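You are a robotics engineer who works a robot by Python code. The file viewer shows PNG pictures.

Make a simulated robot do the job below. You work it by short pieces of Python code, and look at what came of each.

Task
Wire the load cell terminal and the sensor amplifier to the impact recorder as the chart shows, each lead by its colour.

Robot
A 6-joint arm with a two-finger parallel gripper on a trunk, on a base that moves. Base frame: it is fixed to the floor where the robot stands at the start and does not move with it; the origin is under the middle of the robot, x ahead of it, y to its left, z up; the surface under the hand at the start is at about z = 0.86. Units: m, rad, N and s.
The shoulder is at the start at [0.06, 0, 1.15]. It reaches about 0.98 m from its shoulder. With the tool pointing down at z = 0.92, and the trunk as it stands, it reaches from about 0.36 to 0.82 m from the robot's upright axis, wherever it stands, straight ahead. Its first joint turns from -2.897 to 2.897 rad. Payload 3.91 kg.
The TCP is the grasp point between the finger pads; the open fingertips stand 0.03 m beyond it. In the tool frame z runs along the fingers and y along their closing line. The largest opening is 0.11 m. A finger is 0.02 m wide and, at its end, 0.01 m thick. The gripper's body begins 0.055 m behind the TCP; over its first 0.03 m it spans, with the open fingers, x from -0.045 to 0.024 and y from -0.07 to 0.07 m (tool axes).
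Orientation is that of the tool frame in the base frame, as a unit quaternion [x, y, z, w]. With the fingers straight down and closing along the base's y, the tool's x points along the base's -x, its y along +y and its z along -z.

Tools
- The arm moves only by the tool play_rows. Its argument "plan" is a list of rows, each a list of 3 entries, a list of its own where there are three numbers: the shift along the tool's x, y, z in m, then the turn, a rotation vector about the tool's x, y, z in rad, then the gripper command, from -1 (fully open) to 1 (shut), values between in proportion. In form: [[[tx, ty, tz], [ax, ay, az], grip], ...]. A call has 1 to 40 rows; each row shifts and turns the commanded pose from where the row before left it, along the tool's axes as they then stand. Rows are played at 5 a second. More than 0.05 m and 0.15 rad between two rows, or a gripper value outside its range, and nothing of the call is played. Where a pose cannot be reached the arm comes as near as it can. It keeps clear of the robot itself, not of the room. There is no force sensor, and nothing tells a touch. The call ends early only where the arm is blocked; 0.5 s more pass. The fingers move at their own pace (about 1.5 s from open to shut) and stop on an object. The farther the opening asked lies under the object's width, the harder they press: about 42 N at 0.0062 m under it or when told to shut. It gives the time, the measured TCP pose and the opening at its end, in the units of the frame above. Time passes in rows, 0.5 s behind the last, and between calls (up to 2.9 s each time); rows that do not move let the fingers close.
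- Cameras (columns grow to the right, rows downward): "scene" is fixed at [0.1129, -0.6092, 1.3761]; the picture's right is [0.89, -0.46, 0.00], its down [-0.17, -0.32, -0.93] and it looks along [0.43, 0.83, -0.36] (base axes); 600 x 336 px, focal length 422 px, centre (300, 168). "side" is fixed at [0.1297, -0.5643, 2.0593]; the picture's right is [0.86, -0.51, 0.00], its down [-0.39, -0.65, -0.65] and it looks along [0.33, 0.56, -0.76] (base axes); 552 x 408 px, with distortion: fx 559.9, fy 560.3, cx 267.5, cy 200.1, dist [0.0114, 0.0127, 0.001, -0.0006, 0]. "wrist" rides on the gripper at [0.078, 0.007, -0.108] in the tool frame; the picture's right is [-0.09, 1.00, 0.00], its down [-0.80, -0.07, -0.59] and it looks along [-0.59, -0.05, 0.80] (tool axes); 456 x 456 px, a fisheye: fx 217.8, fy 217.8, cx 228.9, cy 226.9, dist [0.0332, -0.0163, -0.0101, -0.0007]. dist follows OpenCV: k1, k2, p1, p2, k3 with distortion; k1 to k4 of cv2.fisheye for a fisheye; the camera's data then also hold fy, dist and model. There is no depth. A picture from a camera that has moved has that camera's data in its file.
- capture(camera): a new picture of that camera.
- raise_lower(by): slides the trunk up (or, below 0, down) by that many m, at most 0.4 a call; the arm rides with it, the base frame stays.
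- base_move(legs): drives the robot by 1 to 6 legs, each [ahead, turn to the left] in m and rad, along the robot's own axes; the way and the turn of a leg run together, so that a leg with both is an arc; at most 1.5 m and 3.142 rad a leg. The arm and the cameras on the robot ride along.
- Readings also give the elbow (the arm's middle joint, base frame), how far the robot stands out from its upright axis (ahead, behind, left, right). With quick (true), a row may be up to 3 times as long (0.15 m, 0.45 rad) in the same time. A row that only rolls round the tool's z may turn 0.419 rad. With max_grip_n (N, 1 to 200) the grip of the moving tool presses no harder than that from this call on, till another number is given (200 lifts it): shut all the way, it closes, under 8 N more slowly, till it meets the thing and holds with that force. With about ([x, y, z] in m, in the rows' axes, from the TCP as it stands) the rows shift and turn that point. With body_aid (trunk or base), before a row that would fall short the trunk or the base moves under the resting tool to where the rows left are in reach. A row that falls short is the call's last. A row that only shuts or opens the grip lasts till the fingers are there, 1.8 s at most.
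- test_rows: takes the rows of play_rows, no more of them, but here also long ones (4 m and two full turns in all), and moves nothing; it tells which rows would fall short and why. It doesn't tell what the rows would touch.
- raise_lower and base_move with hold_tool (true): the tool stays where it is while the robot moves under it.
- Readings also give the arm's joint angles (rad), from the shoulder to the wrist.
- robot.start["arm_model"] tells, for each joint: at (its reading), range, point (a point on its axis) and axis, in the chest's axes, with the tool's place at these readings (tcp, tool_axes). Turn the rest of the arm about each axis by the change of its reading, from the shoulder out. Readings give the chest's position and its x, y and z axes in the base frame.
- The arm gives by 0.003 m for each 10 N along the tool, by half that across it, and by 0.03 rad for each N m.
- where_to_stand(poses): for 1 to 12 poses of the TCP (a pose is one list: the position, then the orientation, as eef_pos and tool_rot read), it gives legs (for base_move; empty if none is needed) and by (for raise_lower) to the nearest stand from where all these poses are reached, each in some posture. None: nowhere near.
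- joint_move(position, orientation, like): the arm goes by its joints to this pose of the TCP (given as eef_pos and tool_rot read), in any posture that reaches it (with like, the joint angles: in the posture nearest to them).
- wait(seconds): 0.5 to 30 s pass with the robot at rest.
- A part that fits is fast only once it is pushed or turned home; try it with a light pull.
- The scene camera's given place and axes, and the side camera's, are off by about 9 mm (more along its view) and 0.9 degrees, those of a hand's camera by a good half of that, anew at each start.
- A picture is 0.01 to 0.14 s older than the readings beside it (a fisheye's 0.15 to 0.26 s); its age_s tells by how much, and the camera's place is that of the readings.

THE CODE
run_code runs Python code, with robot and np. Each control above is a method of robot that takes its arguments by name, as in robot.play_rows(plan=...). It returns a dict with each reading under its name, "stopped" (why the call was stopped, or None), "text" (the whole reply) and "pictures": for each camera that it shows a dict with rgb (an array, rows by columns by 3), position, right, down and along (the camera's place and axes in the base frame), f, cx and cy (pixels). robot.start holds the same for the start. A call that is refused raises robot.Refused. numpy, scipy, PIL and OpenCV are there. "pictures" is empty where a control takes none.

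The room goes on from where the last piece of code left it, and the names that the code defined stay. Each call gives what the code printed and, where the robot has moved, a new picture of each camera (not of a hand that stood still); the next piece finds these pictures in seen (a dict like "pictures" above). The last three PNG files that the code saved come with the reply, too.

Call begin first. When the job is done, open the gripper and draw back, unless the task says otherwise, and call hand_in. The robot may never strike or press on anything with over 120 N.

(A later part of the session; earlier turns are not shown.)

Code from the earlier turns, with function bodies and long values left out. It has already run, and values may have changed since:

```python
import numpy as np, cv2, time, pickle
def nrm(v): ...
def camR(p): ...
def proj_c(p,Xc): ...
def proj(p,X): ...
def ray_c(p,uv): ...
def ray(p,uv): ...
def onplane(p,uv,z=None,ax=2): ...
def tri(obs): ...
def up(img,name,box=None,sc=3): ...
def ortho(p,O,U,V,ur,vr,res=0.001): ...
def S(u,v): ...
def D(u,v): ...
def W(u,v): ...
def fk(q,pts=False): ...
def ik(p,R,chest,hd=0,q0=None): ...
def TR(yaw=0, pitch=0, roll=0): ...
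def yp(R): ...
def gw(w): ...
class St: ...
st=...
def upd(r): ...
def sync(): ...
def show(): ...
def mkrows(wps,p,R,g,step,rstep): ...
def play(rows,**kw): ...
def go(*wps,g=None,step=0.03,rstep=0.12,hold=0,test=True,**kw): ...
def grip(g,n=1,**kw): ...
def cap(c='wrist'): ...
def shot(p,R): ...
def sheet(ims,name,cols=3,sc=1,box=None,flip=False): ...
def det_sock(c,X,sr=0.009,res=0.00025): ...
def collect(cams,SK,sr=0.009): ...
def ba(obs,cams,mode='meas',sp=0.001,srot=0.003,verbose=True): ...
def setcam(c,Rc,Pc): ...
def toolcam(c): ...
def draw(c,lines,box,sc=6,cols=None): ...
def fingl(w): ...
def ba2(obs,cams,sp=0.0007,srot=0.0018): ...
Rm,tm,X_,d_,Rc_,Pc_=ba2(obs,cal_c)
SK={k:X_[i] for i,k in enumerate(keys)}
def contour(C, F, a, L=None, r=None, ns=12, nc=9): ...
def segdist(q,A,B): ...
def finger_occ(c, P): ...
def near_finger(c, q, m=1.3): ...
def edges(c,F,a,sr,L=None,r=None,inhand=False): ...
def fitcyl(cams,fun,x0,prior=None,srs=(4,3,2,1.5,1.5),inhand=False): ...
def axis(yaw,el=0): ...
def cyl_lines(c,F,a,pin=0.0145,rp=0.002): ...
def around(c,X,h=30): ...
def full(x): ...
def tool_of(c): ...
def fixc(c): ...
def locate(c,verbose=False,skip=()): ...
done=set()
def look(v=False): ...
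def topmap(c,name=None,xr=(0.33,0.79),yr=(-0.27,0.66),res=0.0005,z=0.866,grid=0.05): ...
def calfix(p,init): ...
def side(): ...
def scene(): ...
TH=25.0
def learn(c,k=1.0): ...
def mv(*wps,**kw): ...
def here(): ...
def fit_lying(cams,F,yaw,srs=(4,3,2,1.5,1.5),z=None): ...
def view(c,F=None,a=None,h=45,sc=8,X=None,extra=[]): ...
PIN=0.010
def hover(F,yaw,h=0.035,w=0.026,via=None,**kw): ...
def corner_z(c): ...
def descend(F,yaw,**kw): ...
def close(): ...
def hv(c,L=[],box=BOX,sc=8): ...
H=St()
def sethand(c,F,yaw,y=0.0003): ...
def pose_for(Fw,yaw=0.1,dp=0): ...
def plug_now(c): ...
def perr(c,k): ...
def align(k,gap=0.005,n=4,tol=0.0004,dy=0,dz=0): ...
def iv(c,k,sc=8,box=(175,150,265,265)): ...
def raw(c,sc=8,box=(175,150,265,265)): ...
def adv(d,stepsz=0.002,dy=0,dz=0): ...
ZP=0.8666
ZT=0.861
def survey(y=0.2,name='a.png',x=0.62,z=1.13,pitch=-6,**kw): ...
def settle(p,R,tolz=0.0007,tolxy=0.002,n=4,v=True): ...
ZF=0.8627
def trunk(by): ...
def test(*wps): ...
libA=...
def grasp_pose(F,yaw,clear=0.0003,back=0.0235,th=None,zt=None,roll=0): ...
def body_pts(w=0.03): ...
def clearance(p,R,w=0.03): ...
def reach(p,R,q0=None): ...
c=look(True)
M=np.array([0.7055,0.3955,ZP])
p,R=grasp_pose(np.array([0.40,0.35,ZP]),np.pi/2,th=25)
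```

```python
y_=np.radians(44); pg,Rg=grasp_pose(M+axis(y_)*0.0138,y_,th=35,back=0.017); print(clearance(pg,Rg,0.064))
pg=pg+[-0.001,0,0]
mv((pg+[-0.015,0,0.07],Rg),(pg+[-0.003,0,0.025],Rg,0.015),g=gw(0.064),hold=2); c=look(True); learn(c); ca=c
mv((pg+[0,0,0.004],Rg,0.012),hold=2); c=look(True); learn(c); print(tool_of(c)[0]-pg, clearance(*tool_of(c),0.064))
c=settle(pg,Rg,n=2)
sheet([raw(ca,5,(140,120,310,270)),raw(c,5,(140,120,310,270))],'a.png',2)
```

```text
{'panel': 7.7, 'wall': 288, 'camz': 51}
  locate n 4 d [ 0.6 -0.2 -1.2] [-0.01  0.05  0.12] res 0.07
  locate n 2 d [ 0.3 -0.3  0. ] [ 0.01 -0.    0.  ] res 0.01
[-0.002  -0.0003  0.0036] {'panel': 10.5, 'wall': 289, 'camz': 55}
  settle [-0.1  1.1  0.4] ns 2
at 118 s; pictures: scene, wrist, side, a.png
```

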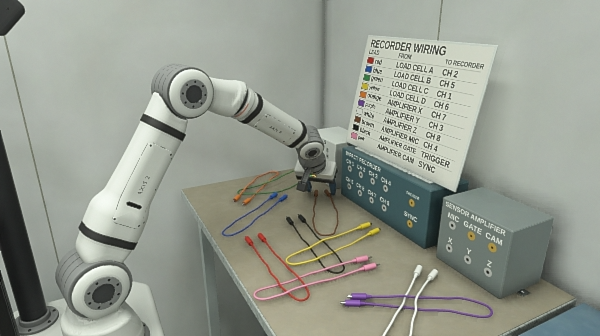

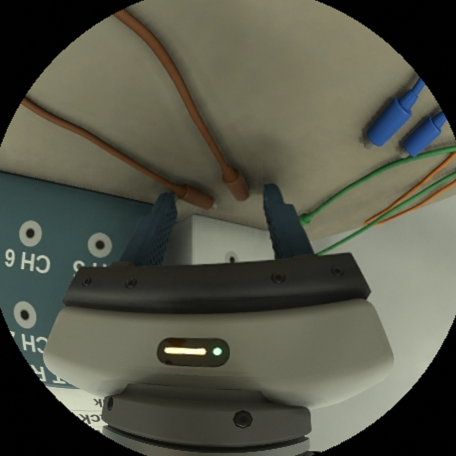

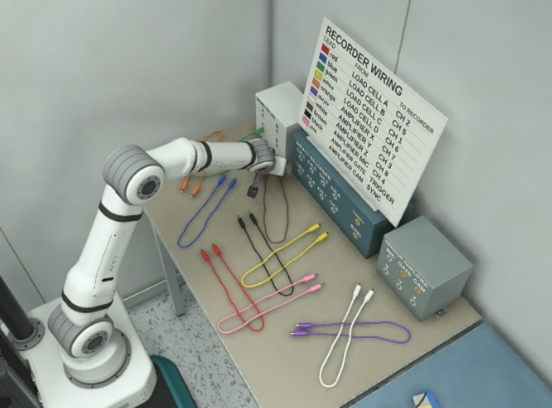

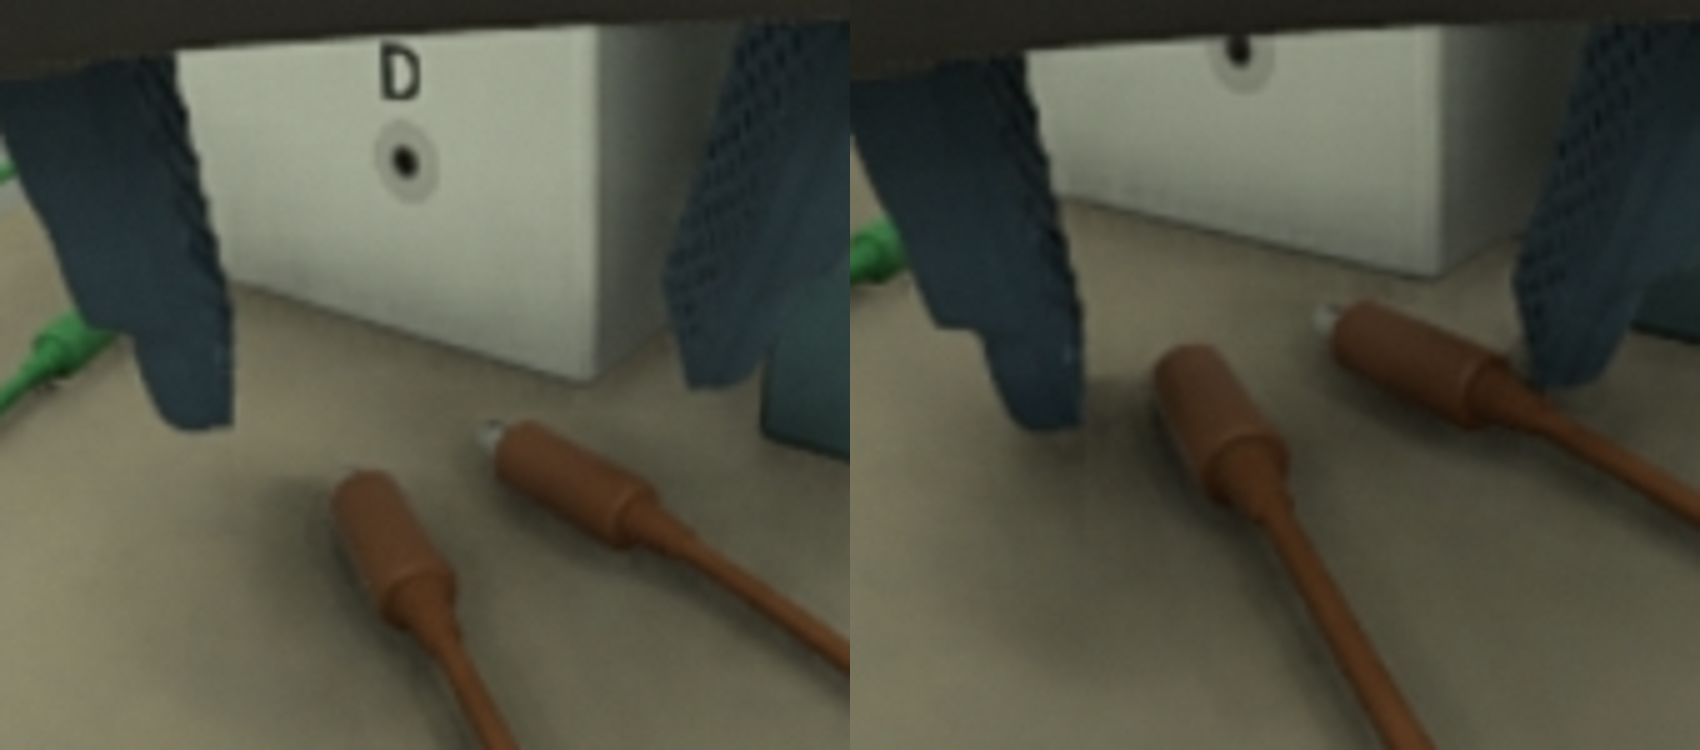

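```python
grip(gw(0.045)); ca=look()
y_=np.radians(58); M2=M+np.array([-0.024,0.012,0]); pg2,Rg2=grasp_pose(M2+axis(y_)*0.0138,y_,th=30,back=0.019,clear=0.001); print(clearance(pg2,Rg2,0.045))
mv((pg2,Rg2,0.005),rstep=0.04,hold=2); c=look(True); print(tool_of(c)[0]-pg2)
sheet([raw(ca,5,(140,120,310,270)),raw(c,5,(140,120,310,270))],'a.png',2)
```

```text
{'panel': 16.2, 'wall': 285, 'camz': 65}
  locate n 1 d [-0.1  0.2 -0.3] [0.01 0.01 0.  ] res 0.0
[0.0019 0.0003 0.001 ]
at 120 s; pictures: scene, wrist, side, a.png
```

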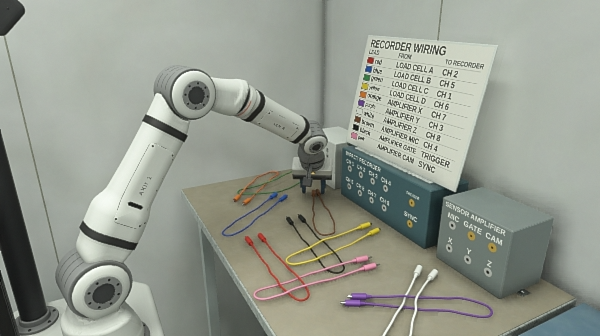

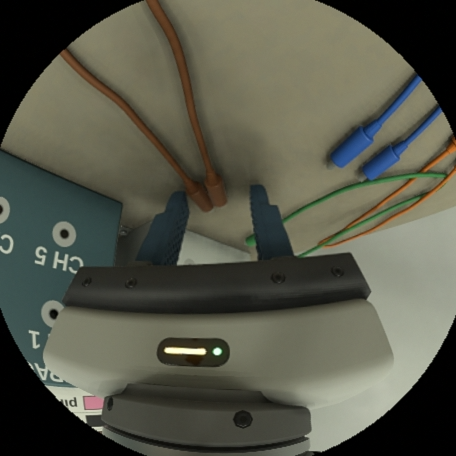

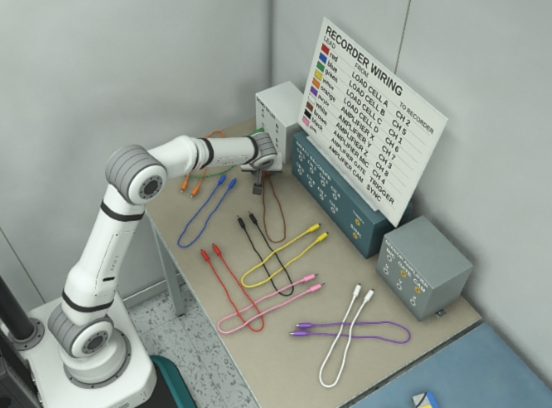

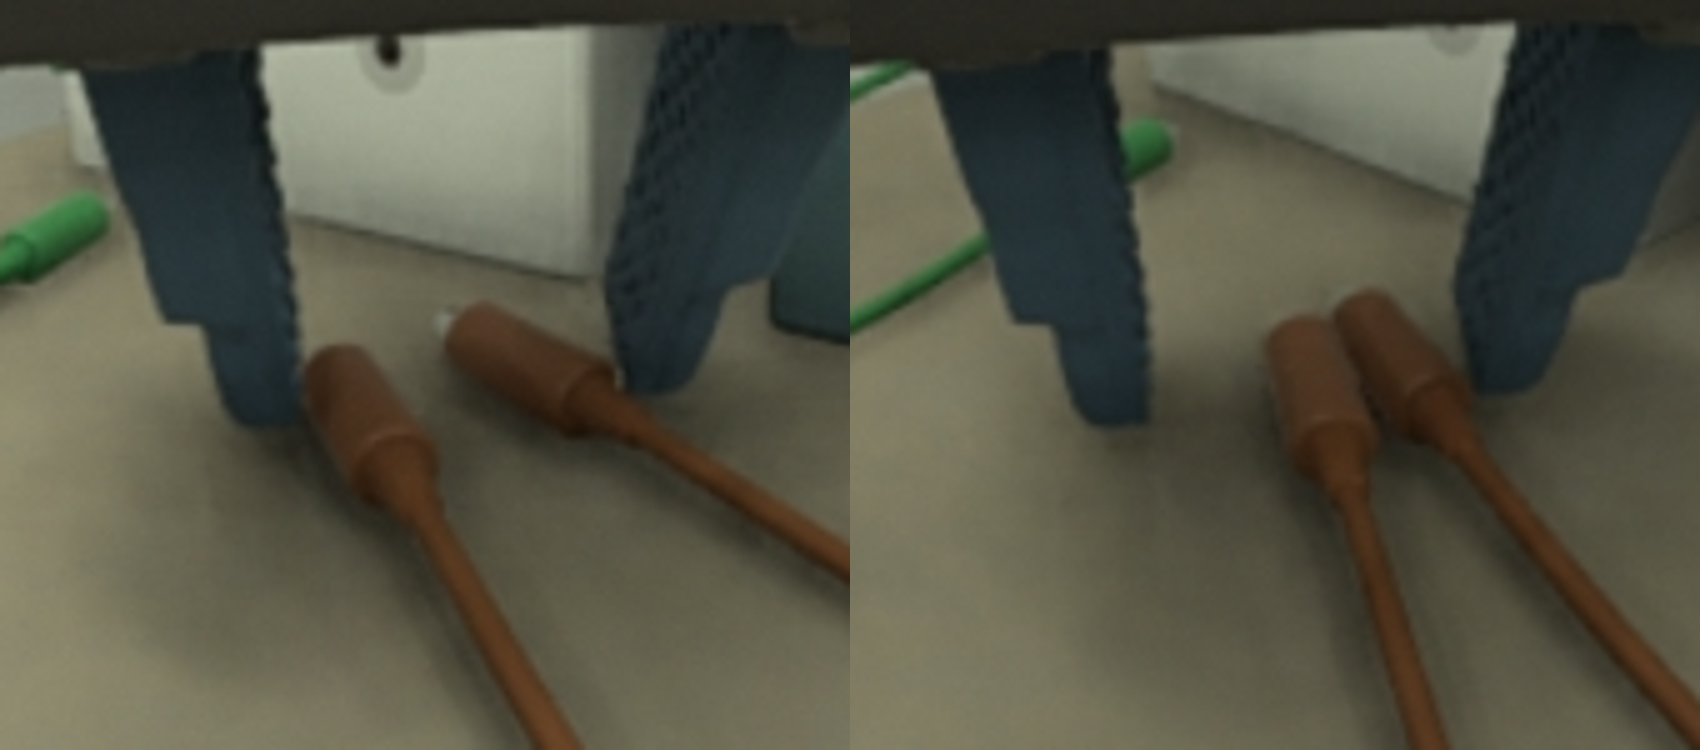

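```python
learn(c)
pg2,Rg2=grasp_pose(M2+axis(y_)*0.0138,y_,th=22,back=0.020,clear=0.0002); print(clearance(pg2,Rg2,0.045))
c=settle(pg2,Rg2,n=2)
grip(gw(0.03)); grip(gw(0.0175)); play([[[0,0,0],[0,0,0],st.g]]*2); print(st.r['gripper_width']); ca=look()
mv((pg2+[-0.01,0,0.04],Rg2,0.012),hold=2); c=look(); print(st.r['gripper_width'])
sheet([raw(ca,7,(160,140,280,260)),raw(c,7,(160,140,280,260))],'a.png',2)
```

```text
{'panel': 9.3, 'wall': 274, 'camz': 85}
  settle [-1.1 -0.8 -0. ] ns 1
0.0231
0.0229
at 130 s; pictures: scene, wrist, side, a.png
```

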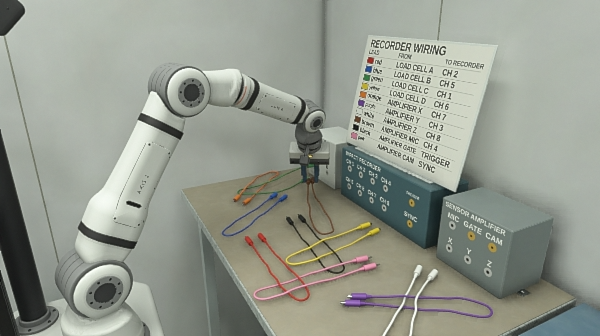

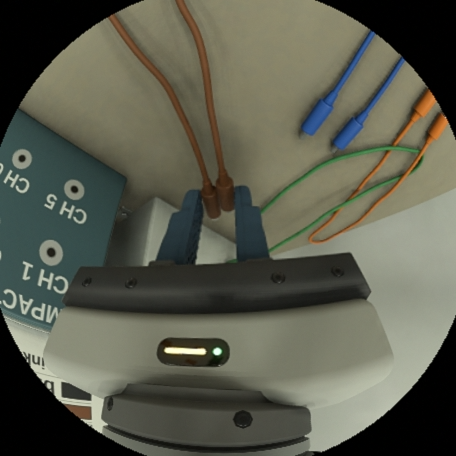

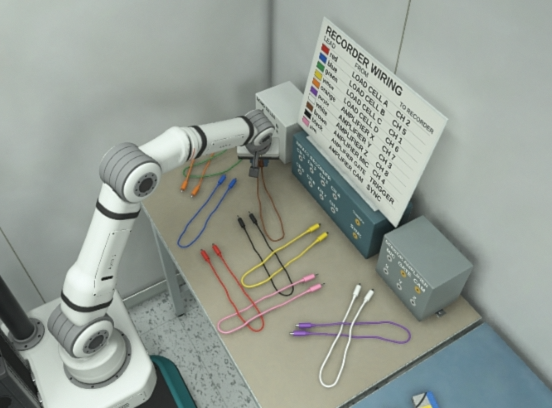

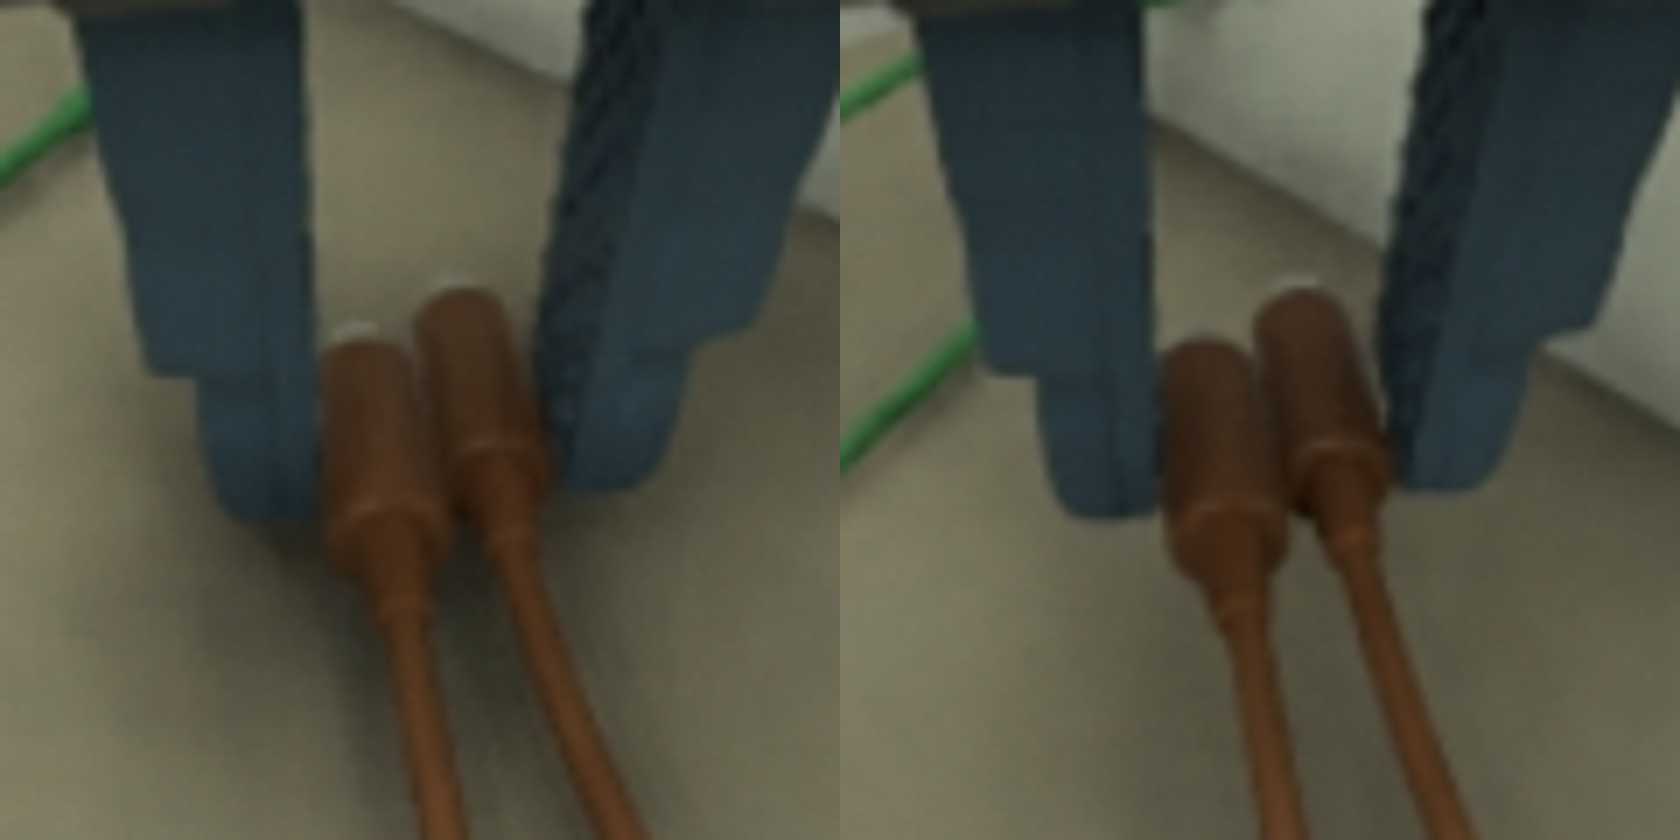

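```python
mv(([0.63,0.385,1.02],TR(65,22)),step=0.02,hold=1); print(st.r['gripper_width'])
assert st.r['gripper_width']>0.022
mv(([0.59,0.36,1.15],TR(80,22)),([0.41,0.41,1.15],TR(90,22)),step=0.025,hold=3); print(st.r['gripper_width']); show()
s_=scene(); up(s_['rgb'],'a.png',(150,40,400,290),4)
```

```text
0.0227
0.0231
t 137.6 p [0.4069 0.4119 1.1498] ypr [90.25 21.92  0.03] w 0.0231 q [-0.435, -0.103, 0.0, 1.67, 0.353, 1.421, -1.169] cmd-meas [4.2 2.9 4.5]
at 138 s; pictures: scene, wrist, side, a.png
```

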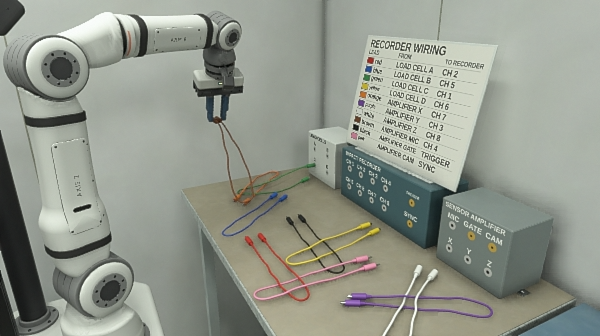

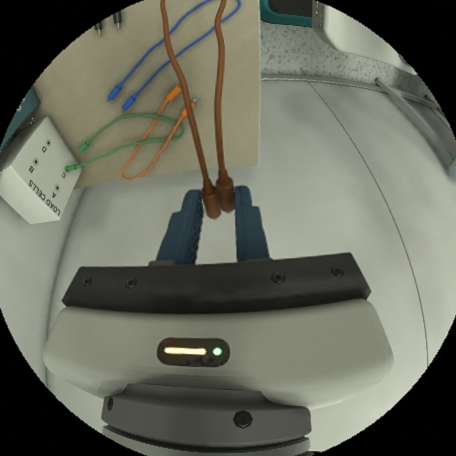

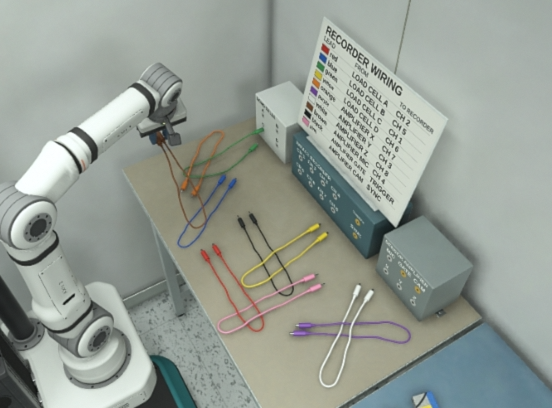

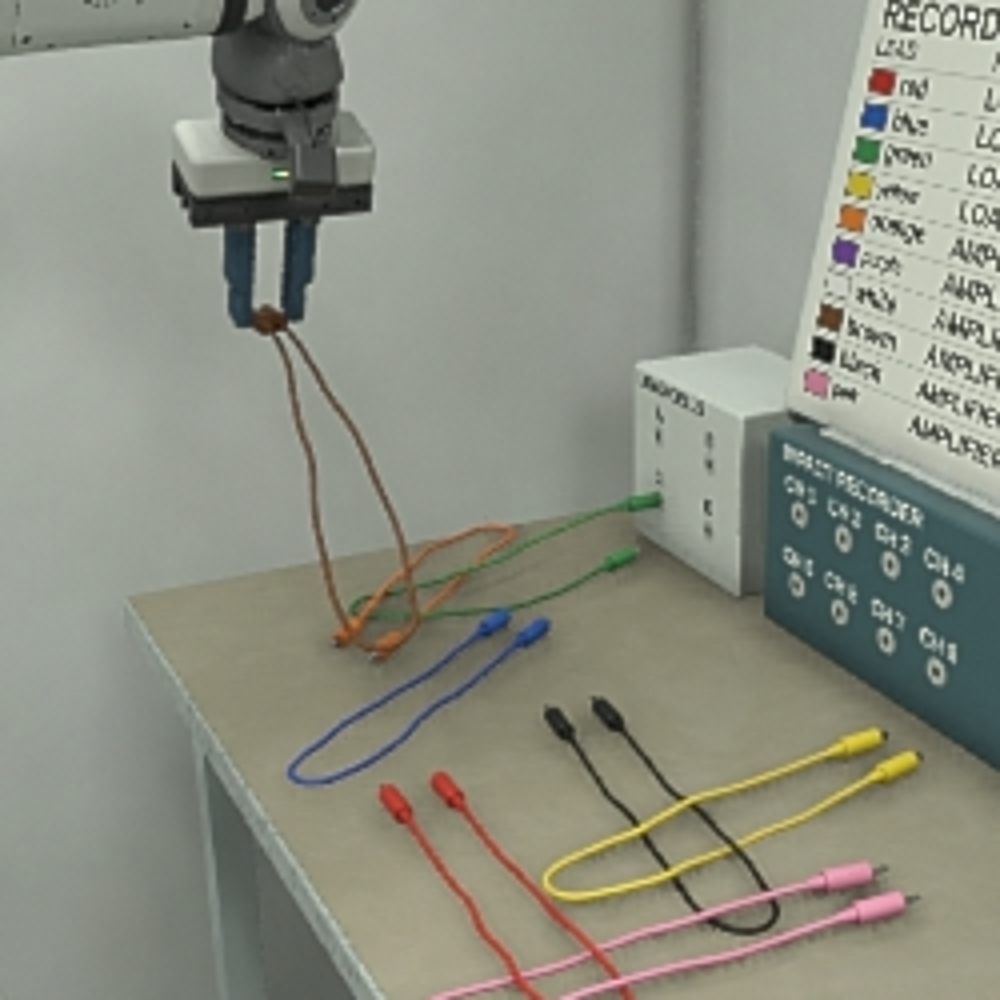

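```python
c=look(); learn(c)
y_=np.radians(88); pf,Rf=grasp_pose(np.array([0.392,0.605,ZP]),y_,th=22,back=0.02,clear=0.001)
mv(([0.395,0.53,1.10],Rf),([0.393,0.565,1.0],Rf),(pf+[0,-0.003,0.03],Rf),step=0.02,hold=1); c=look(); learn(c); print(st.r['gripper_width'])
s_=scene(); up(s_['rgb'],'a.png',(150,90,400,290),4)
```

```text
0.0231
at 145 s; pictures: scene, wrist, side, a.png
```

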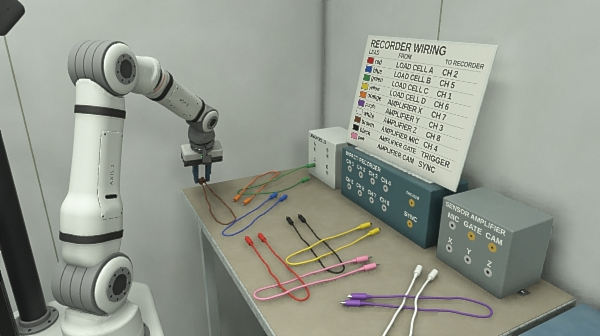

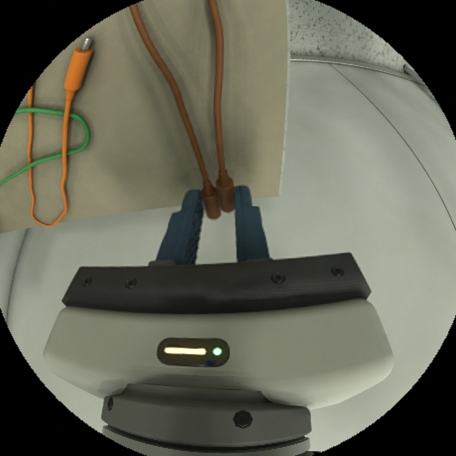

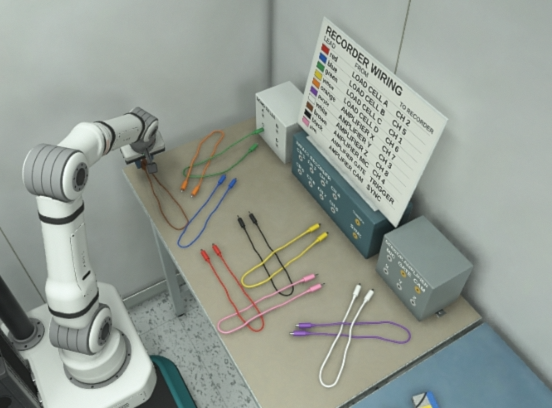

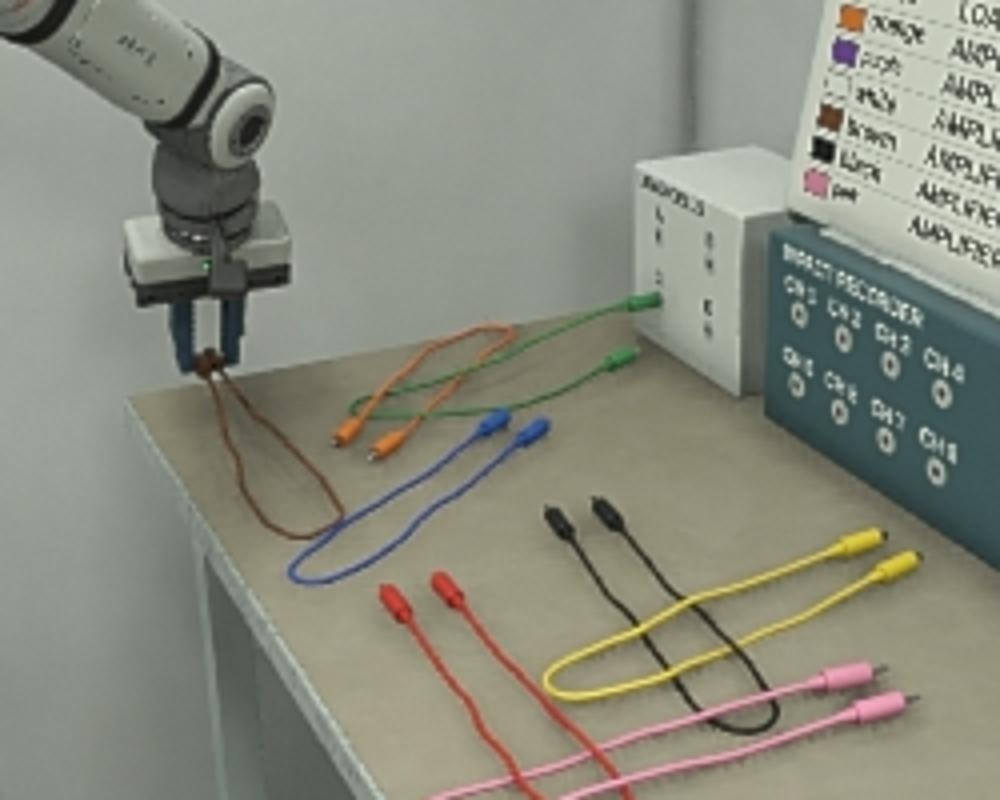

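```python
pf,Rf=grasp_pose(np.array([0.400,0.605,ZP]),y_,th=22,back=0.02,clear=0.001)
mv((pf+[0,0,0.008],Rf,0.012),hold=1); c=look(); learn(c,0.7)
c=settle(pf,Rf,n=2,tolz=0.001)
grip(gw(0.035)); ca=look(); grip(gw(0.05)); cb=look()
mv((pf+[0,-0.01,0.05],Rf,0.015),hold=2); c=look()
sheet([raw(x_,4,(140,100,300,260)) for x_ in (ca,cb,c)],'a.png',3)
```

```text
settle [-0.6  0.1  1. ] ns 0
at 152 s; pictures: scene, wrist, side, a.png
```

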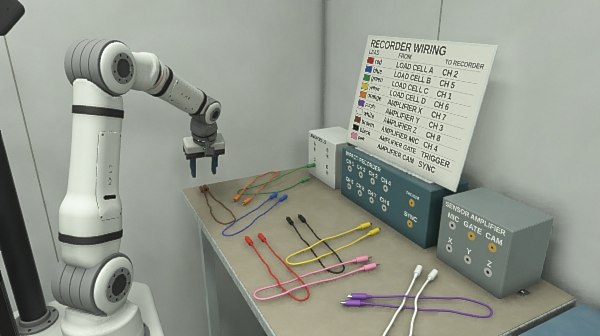

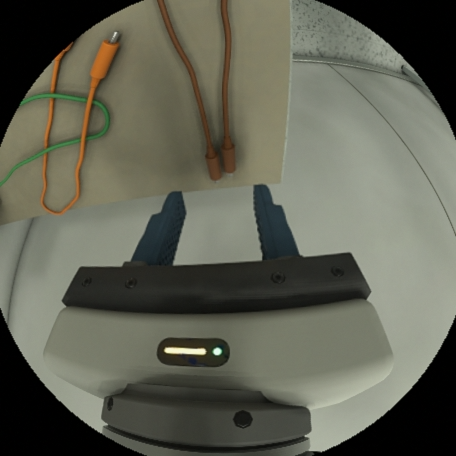

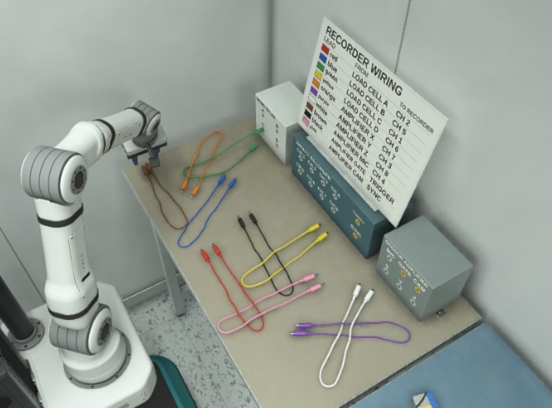

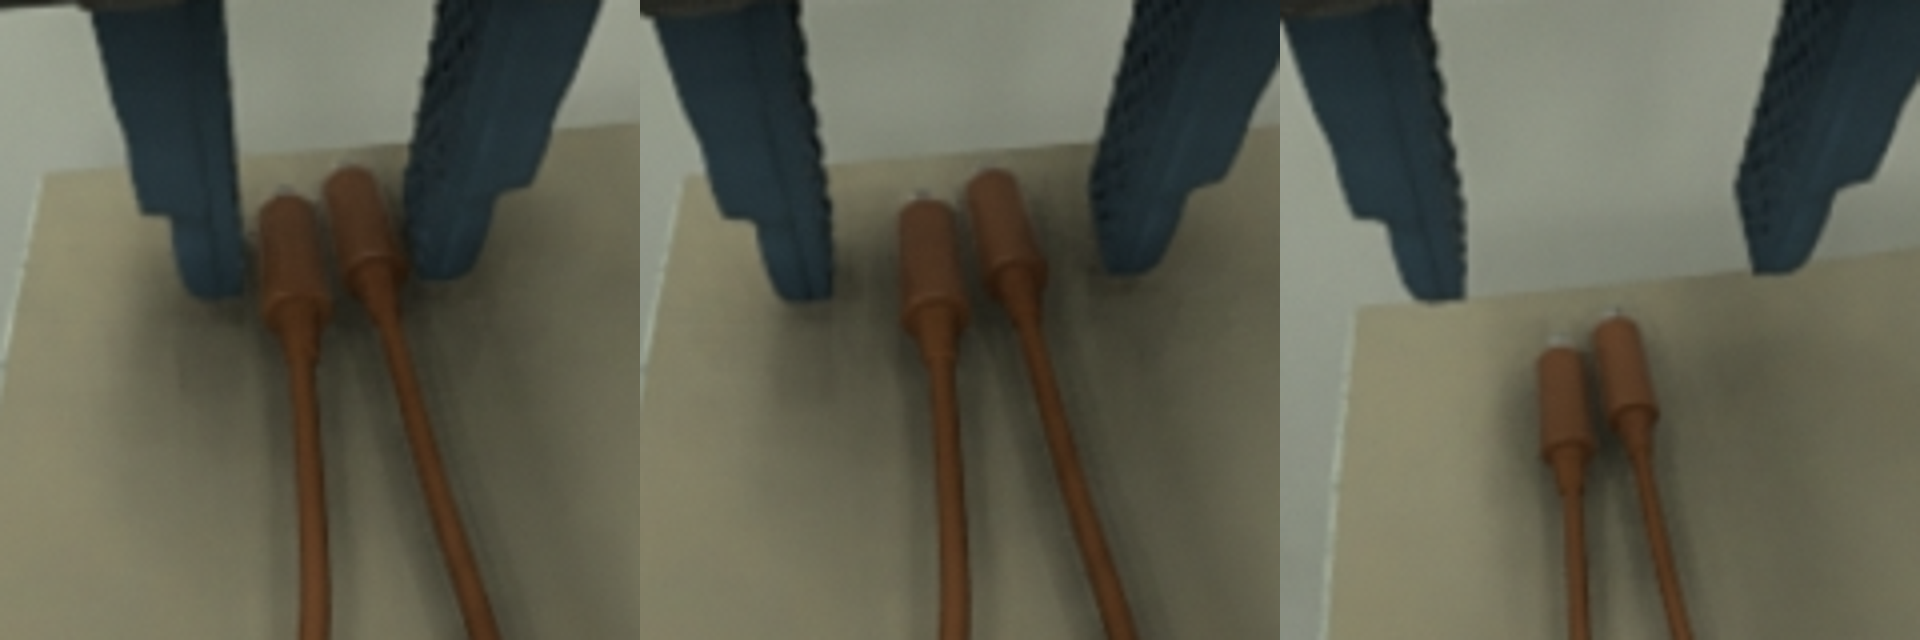

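```python
libB=r'''
def shiftcam(c,d):
    o=dict(c); o['position']=c['position']+np.array(d); return o
def pick(F,yaw,w=0.026,th=None,back=0.0235,lift=0.03,tyaw=None,dy=0):
    F=np.array([F[0],F[1],ZP]); ty=yaw if tyaw is None else tyaw
    Fg=F-axis(yaw)*0.016+axis(ty)*0.016+axis(ty+np.pi/2)*dy
    p,R=grasp_pose(Fg,ty,clear=0,th=th,back=back); cl=clearance(p,R,w); assert cl['panel']>5,cl
    mv((p+[0,0,0.022],R,0.02),(p+[0,0,0.005],R,0.01),g=gw(w),hold=2)
    c=look(); learn(c); e=tool_of(c)[0]-p; print('pre',(e*1000).round(1),'ns',c['ns'])
    mv((p+[0,0,-0.0022],R,0.004),hold=2); c1=look(); cz=corner_z(c1)+ZT-ZF; print('down',((tool_of(c1)[0]-p)*1000).round(1),'corner',round(cz*1000,1))
    if cz>0.0008:
        go((st.cp+[0,0,-0.0015],None),hold=2); c1=look(); cz=corner_z(c1)+ZT-ZF; print('down2 corner',round(cz*1000,1))
    if cz>0.0016:
        print('NOT DOWN'); H.pics=[c1]; sheet([raw(c1)],'a.png',1); return False
    c1s=shiftcam(c1,[0,0,-cz]); F1,y1,inf=fit_lying([c1s],F,yaw,srs=(3,2,1.5,1.5)); print('refit',((F1-F)*1000).round(1),round(np.degrees(y1-yaw),1),inf['n'])
    c2=close(); cz2=corner_z(c2)+ZT-ZF; c2s=shiftcam(c2,[0,0,-cz2]); print('corner',round(cz2*1000,1))
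    tp,Rt=tool_of(c2s); yt=np.radians(yp(Rt)[0]); Fh=F1-axis(y1)*0.016+axis(yt)*0.016
    sethand(c2s,Fh,yt); H.w=st.r['gripper_width']; H.c2=c2
    p,R=here(); mv((p+[0,0,lift+0.002],R,0.012),hold=2); c3=look(); learn(c3); H.c3=c3
    print('hand',H.F,round(H.th,2),'w',st.r['gripper_width'])
    sheet([view(c1s,F1,axis(y1),h=40,sc=6),handview(c2,False),handview(c3,False),handview(c3)],'a.png',4)
    return True
def handview(c,ov=True,sc=6):
    tc=setcam(c,Rm,tm); return np.ascontiguousarray(draw(tc,cyl_lines(tc,H.F,H.a,pin=PIN) if ov else [],(178,160,258,240),sc)[::-1,::-1])
def carry(*wps,**kw):
    # waypoints of the held plug's front: (F, yaw[, step])
    return mv(*[pose_for(w[0],w[1])+tuple(w[2:]) for w in wps],**kw)
def approach(k,dy=0,dz=0,tol=0.0007):
    o=np.array([0,dy,dz]); L=[]
    mv(pose_for(SK[k]+o+[-PIN-0.030,0,0]),pose_for(SK[k]+o+[-PIN-0.018,0,0])+(0.006,),hold=1); c=look(); perr(c,k); learn(c); L.append(c)
    for gap in (0.012,0.007,0.003):
        mv(pose_for(SK[k]+o+[-PIN-gap,0,0])+(0.003,),hold=1); c=look(); e=perr(c,k); L.append(c)
        if gap>0.004: learn(c,0.7)
    for i in range(3):
        if np.hypot(e[1]-dy,e[2]-dz)<tol: break
        learn(c,0.7); mv(pose_for(SK[k]+o+[-PIN-0.0025,0,0])+(0.003,),hold=1); c=look(); e=perr(c,k)
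    H.last=c; H.first=L[0]; return c
def gapof(c,k): return SK[k][0]-plug_now(c)[0][0]
def push(k,over=0.008):
    c=H.last; g0=gapof(c,k); x0=st.cp[0]; H.x0=x0; H.g0=g0; L=[c]
    for d in (g0-PIN+0.004,0.004):
        c=adv(d); perr(c,k); L.append(c); lag=st.cp[0]-x0-(g0-gapof(c,k)); print('      lag',round(lag*1000,1))
        if lag>0.0058: print('BLOCKED'); sheet([iv(x,k,5) for x in L],'b.png',4); adv(-(st.cp[0]-x0)); return False
    c=adv(x0+g0+over*0.5-st.cp[0]); perr(c,k); g1=gapof(c,k)
    c=adv(over*0.5); perr(c,k); g2=gapof(c,k); L.append(c)
    if g1-g2>0.0007: c=adv(0.002); perr(c,k); g1,g2=g2,gapof(c,k)
    H.neutral=x0+g0-g2; H.g2=g2; print('home gap',round(g2*1000,1),'lag',round((st.cp[0]-H.neutral)*1000,1),'w',st.r['gripper_width'])
    sheet([iv(x,k,5) for x in L[:4]]+[raw(x,5) for x in L[:4]],'b.png',4)
    return abs(g2)<0.0022
def finish(k,w=0.024):
    c=adv(H.neutral-0.003-st.cp[0],0.004); g=gapof(c,k); print('pull: moved',round((g-H.g2)*1000,1)); perr(c,k)
    c=adv(0.003+0.006,0.003); print('re-press',round((gapof(c,k)-H.g2)*1000,1)); adv(-0.006,0.003)
    grip(gw(w)); play([[[0,0,0],[0,0,0],st.g]]*2); c4=look(); done.add(k)
    p,R=here(); mv((p+[-0.012,0,0.028],R,0.01),(p+[-0.04,0,0.065],R),hold=2); c5=look(); learn(c5)
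    seat(k,[c4,c5]); return c5
def seat(k,cs):
    X=SK[k]; a=axis(0.0016)
    x,inf=fitcyl(cs,lambda x:(X+a*x[0],a),[0.0],prior=lambda x:x/0.005,srs=(2,1.5,1.5)); print('seat offset mm',round(x[0]*1000,2),inf['n'])
    sheet([view(c_,X,a,h=35,sc=6) for c_ in cs]+[view(c_,X=X-a*0.012,h=35,sc=6) for c_ in cs],'c.png',4)
'''
open('libB.py','w').write(libB); exec(libB)
c,F,yaw=hover([0.711,0.167],np.radians(3),via=[([0.45,0.5,1.02],TR(60,22)),([0.62,0.2,1.02],TR(5,25))])
sheet([view(c,F,axis(yaw),sc=6),view(c,X=F-axis(yaw)*0.012,sc=6)],'a.png',2)
```

```text
locate n 12 d [ 0.9 -0.6 -1.5] [0.09 0.07 0.02] res 0.09
plug [0.7139 0.1654 0.8666] 2.4 n 37 med 0.2 shift [ 2.9 -1.6  0. ]
at 157 s; pictures: scene, wrist, side, a.png
```

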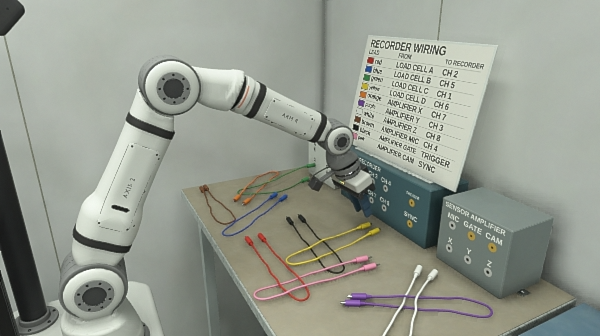

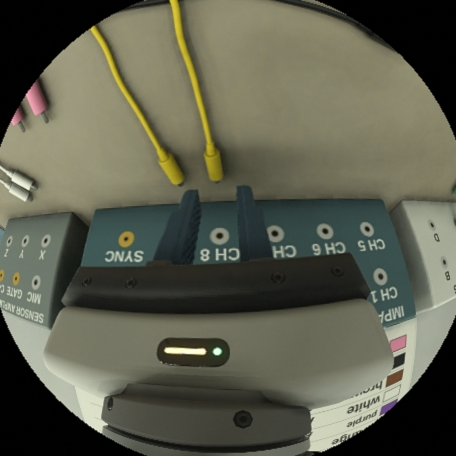

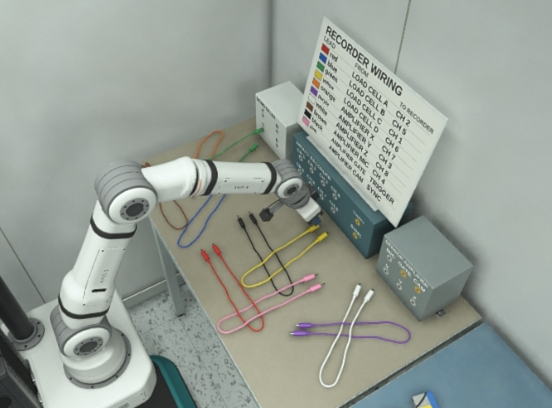

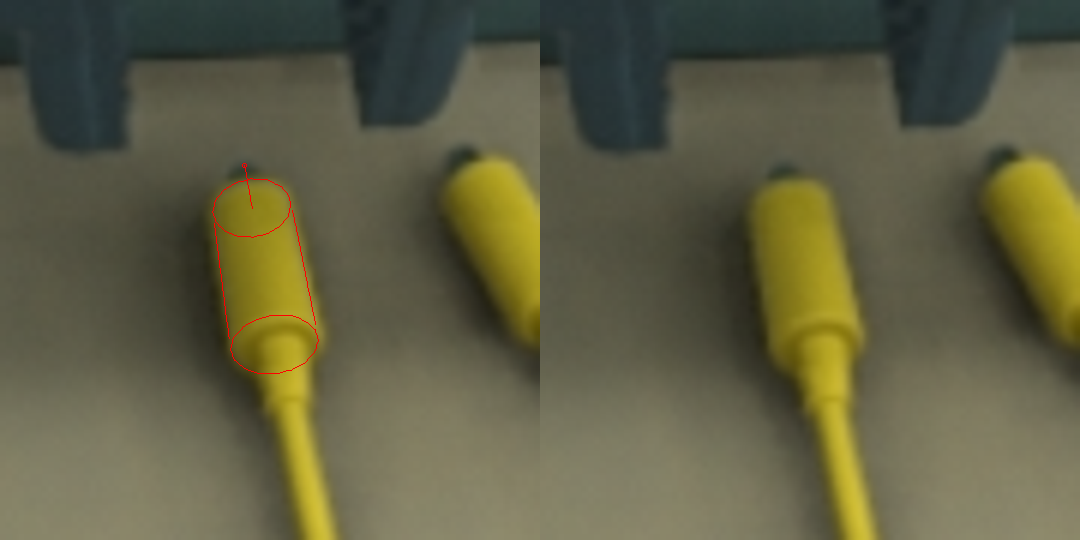

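```python
pick(F,yaw)
```

```text
pre [ 0.1 -1.7  6.6] ns 6
down [ 0.  1. -3.] corner -3.0
refit [3.6 0.3 0. ] 0.9 29
width 0.0111
  locate n 5 d [ 1.3 -0.8 -0.8] [ 0.05  0.02 -0.14] res 0.04
corner -3.3
hand [-0.0161  0.0003  0.0379] 25.09 w 0.0111
at 162 s; pictures: scene, wrist, side, a.png
```

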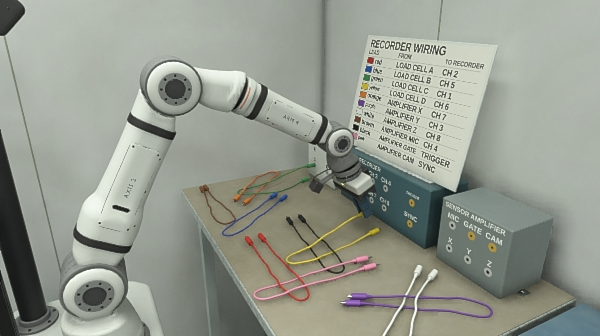

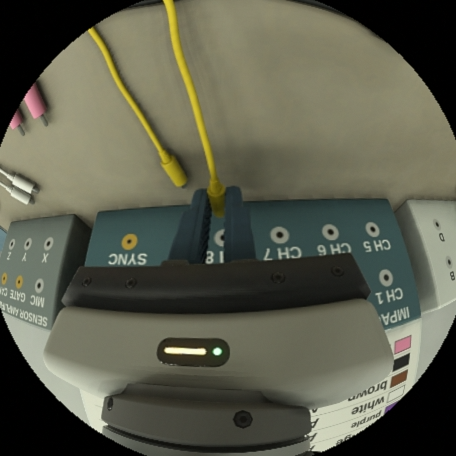

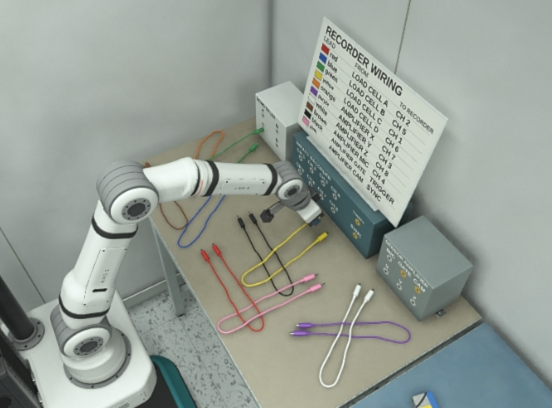

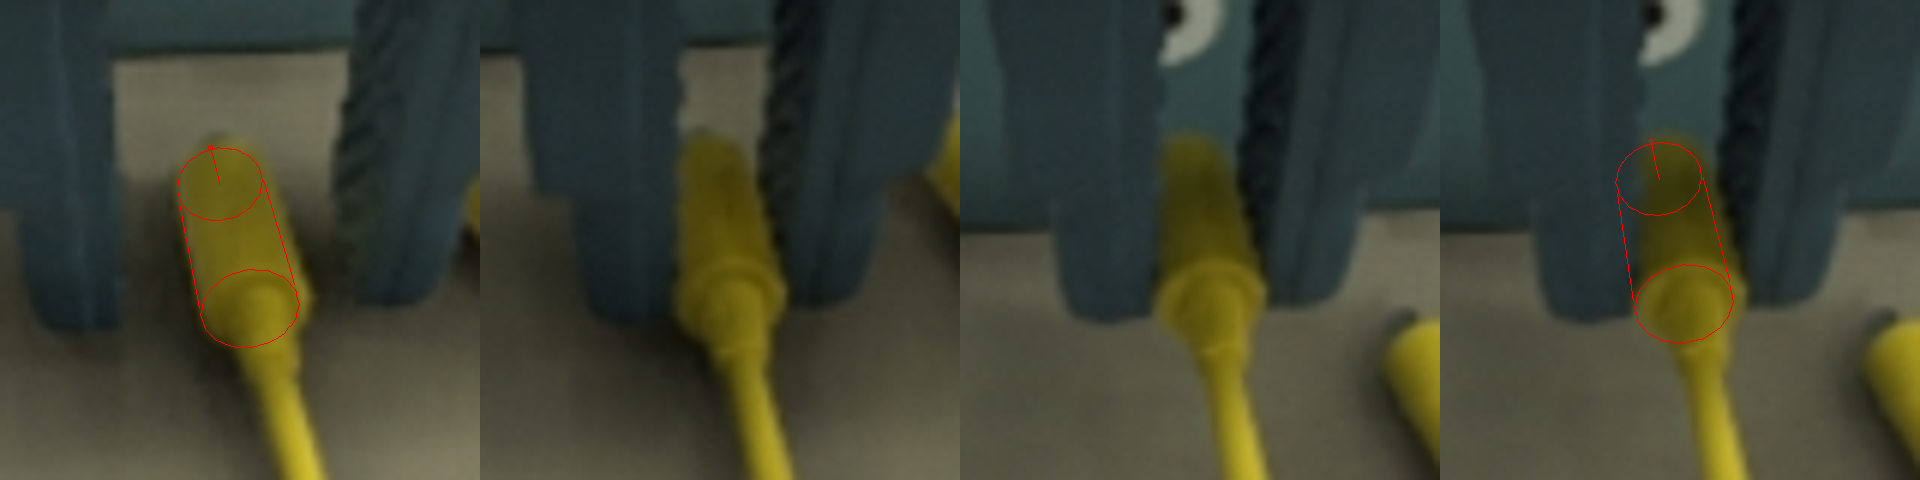

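```python
ZF=0.8612
libC=r'''
def pick(F,yaw,w=0.026,th=None,back=0.0235,lift=0.03,tyaw=None,dy=0,zp=None,dz=0):
    zp=ZP if zp is None else zp
    F=np.array([F[0],F[1],zp]); ty=yaw if tyaw is None else tyaw
    Fg=F-axis(yaw)*0.016+axis(ty)*0.016+axis(ty+np.pi/2)*dy
    p,R=grasp_pose(Fg,ty,clear=dz,th=th,back=back); cl=clearance(p,R,w); assert cl['panel']>5,cl
    mv((p+[0,0,0.022],R,0.02),(p+[0,0,0.006],R,0.008),g=gw(w),hold=2)
    c=look(); learn(c,0.7); e=tool_of(c)[0]-p; print('pre',(e*1000).round(1),'ns',c['ns'])
    mv((p,R,0.004),hold=2); c1=look(); cz=corner_z(c1)+ZT-ZF-dz; print('down',((tool_of(c1)[0]-p)*1000).round(1),'corner',round(cz*1000,1))
    for i in range(2):
        if cz>0.0011:
            go((st.cp+[0,0,-min(cz,0.002)],None),hold=2); c1=look(); cz=corner_z(c1)+ZT-ZF-dz; print('down2 corner',round(cz*1000,1))
    if cz>0.0018:
        print('NOT DOWN'); H.pics=[c1]; sheet([raw(c1)],'a.png',1); return False
    H.c1=c1; c2=close(); cz2=corner_z(c2)+ZT-ZF-dz; print('corner',round(cz2*1000,1))
    m=(cz+cz2)/2 if c2['ns']<3 else None
    c1s=c1 if m is None else shiftcam(c1,[0,0,m-cz]); c2s=c2 if m is None else shiftcam(c2,[0,0,m-cz2])
    F1,y1,inf=fit_lying([c1s],F,yaw,srs=(3,2,1.5,1.5),z=zp); print('refit',((F1-F)*1000).round(1),round(np.degrees(y1-yaw),1),inf['n'])
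    if c2['ns']<3:
        tp1,R1=tool_of(c1s); c2s=c1s
    tp,Rt=tool_of(c2s); yt=np.radians(yp(Rt)[0]); Fh=F1-axis(y1)*0.016+axis(yt)*0.016
    sethand(c2s,Fh,yt,y=0.0001); H.w=st.r['gripper_width']; H.c2=c2
    p,R=here(); mv((p+[0,0,lift],R,0.012),hold=2); c3=look(); learn(c3); H.c3=c3
    print('hand',H.F,round(H.th,2),'w',st.r['gripper_width'])
    sheet([view(c1s,F1,axis(y1),h=40,sc=6),handview(c2,False),handview(c3,False),handview(c3)],'a.png',4)
    return True
'''
open('libC.py','w').write(libC); exec(libC)
sethand(H.c2,F,np.radians(yp(tool_of(H.c2)[1])[0]),y=0.0001); print(H.F,H.th)
carry(([0.70,0.20,0.96],10),([0.70,0.40,0.96],15),([0.71,0.453,0.92],0),step=0.02,hold=1)
c=approach('D')
sheet([handview(H.c3,sc=8),raw(c),iv(c,'D')],'a.png',3,0.9)
```

```text
[-0.0142  0.0001  0.0334] 25.093260530696597
   tip-socket mm [-19.2  -0.4  -1.7] front gap 29.2 yaw,el [ 0.04 -0.13] ns 6
   tip-socket mm [-11.1   0.   -0.7] front gap 21.1 yaw,el [-0.08  0.11] ns 6
   tip-socket mm [-8.5  0.2  0.1] front gap 18.5 yaw,el [-0.07  0.26] ns 7
   tip-socket mm [-4.  -0.1  0.7] front gap 14.0 yaw,el [ 0.49 -0.16] ns 6
   tip-socket mm [-2.1 -0.4  0.3] front gap 12.1 yaw,el [ 0.36 -0.15] ns 6
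at 170 s; pictures: scene, wrist, side, a.png
```

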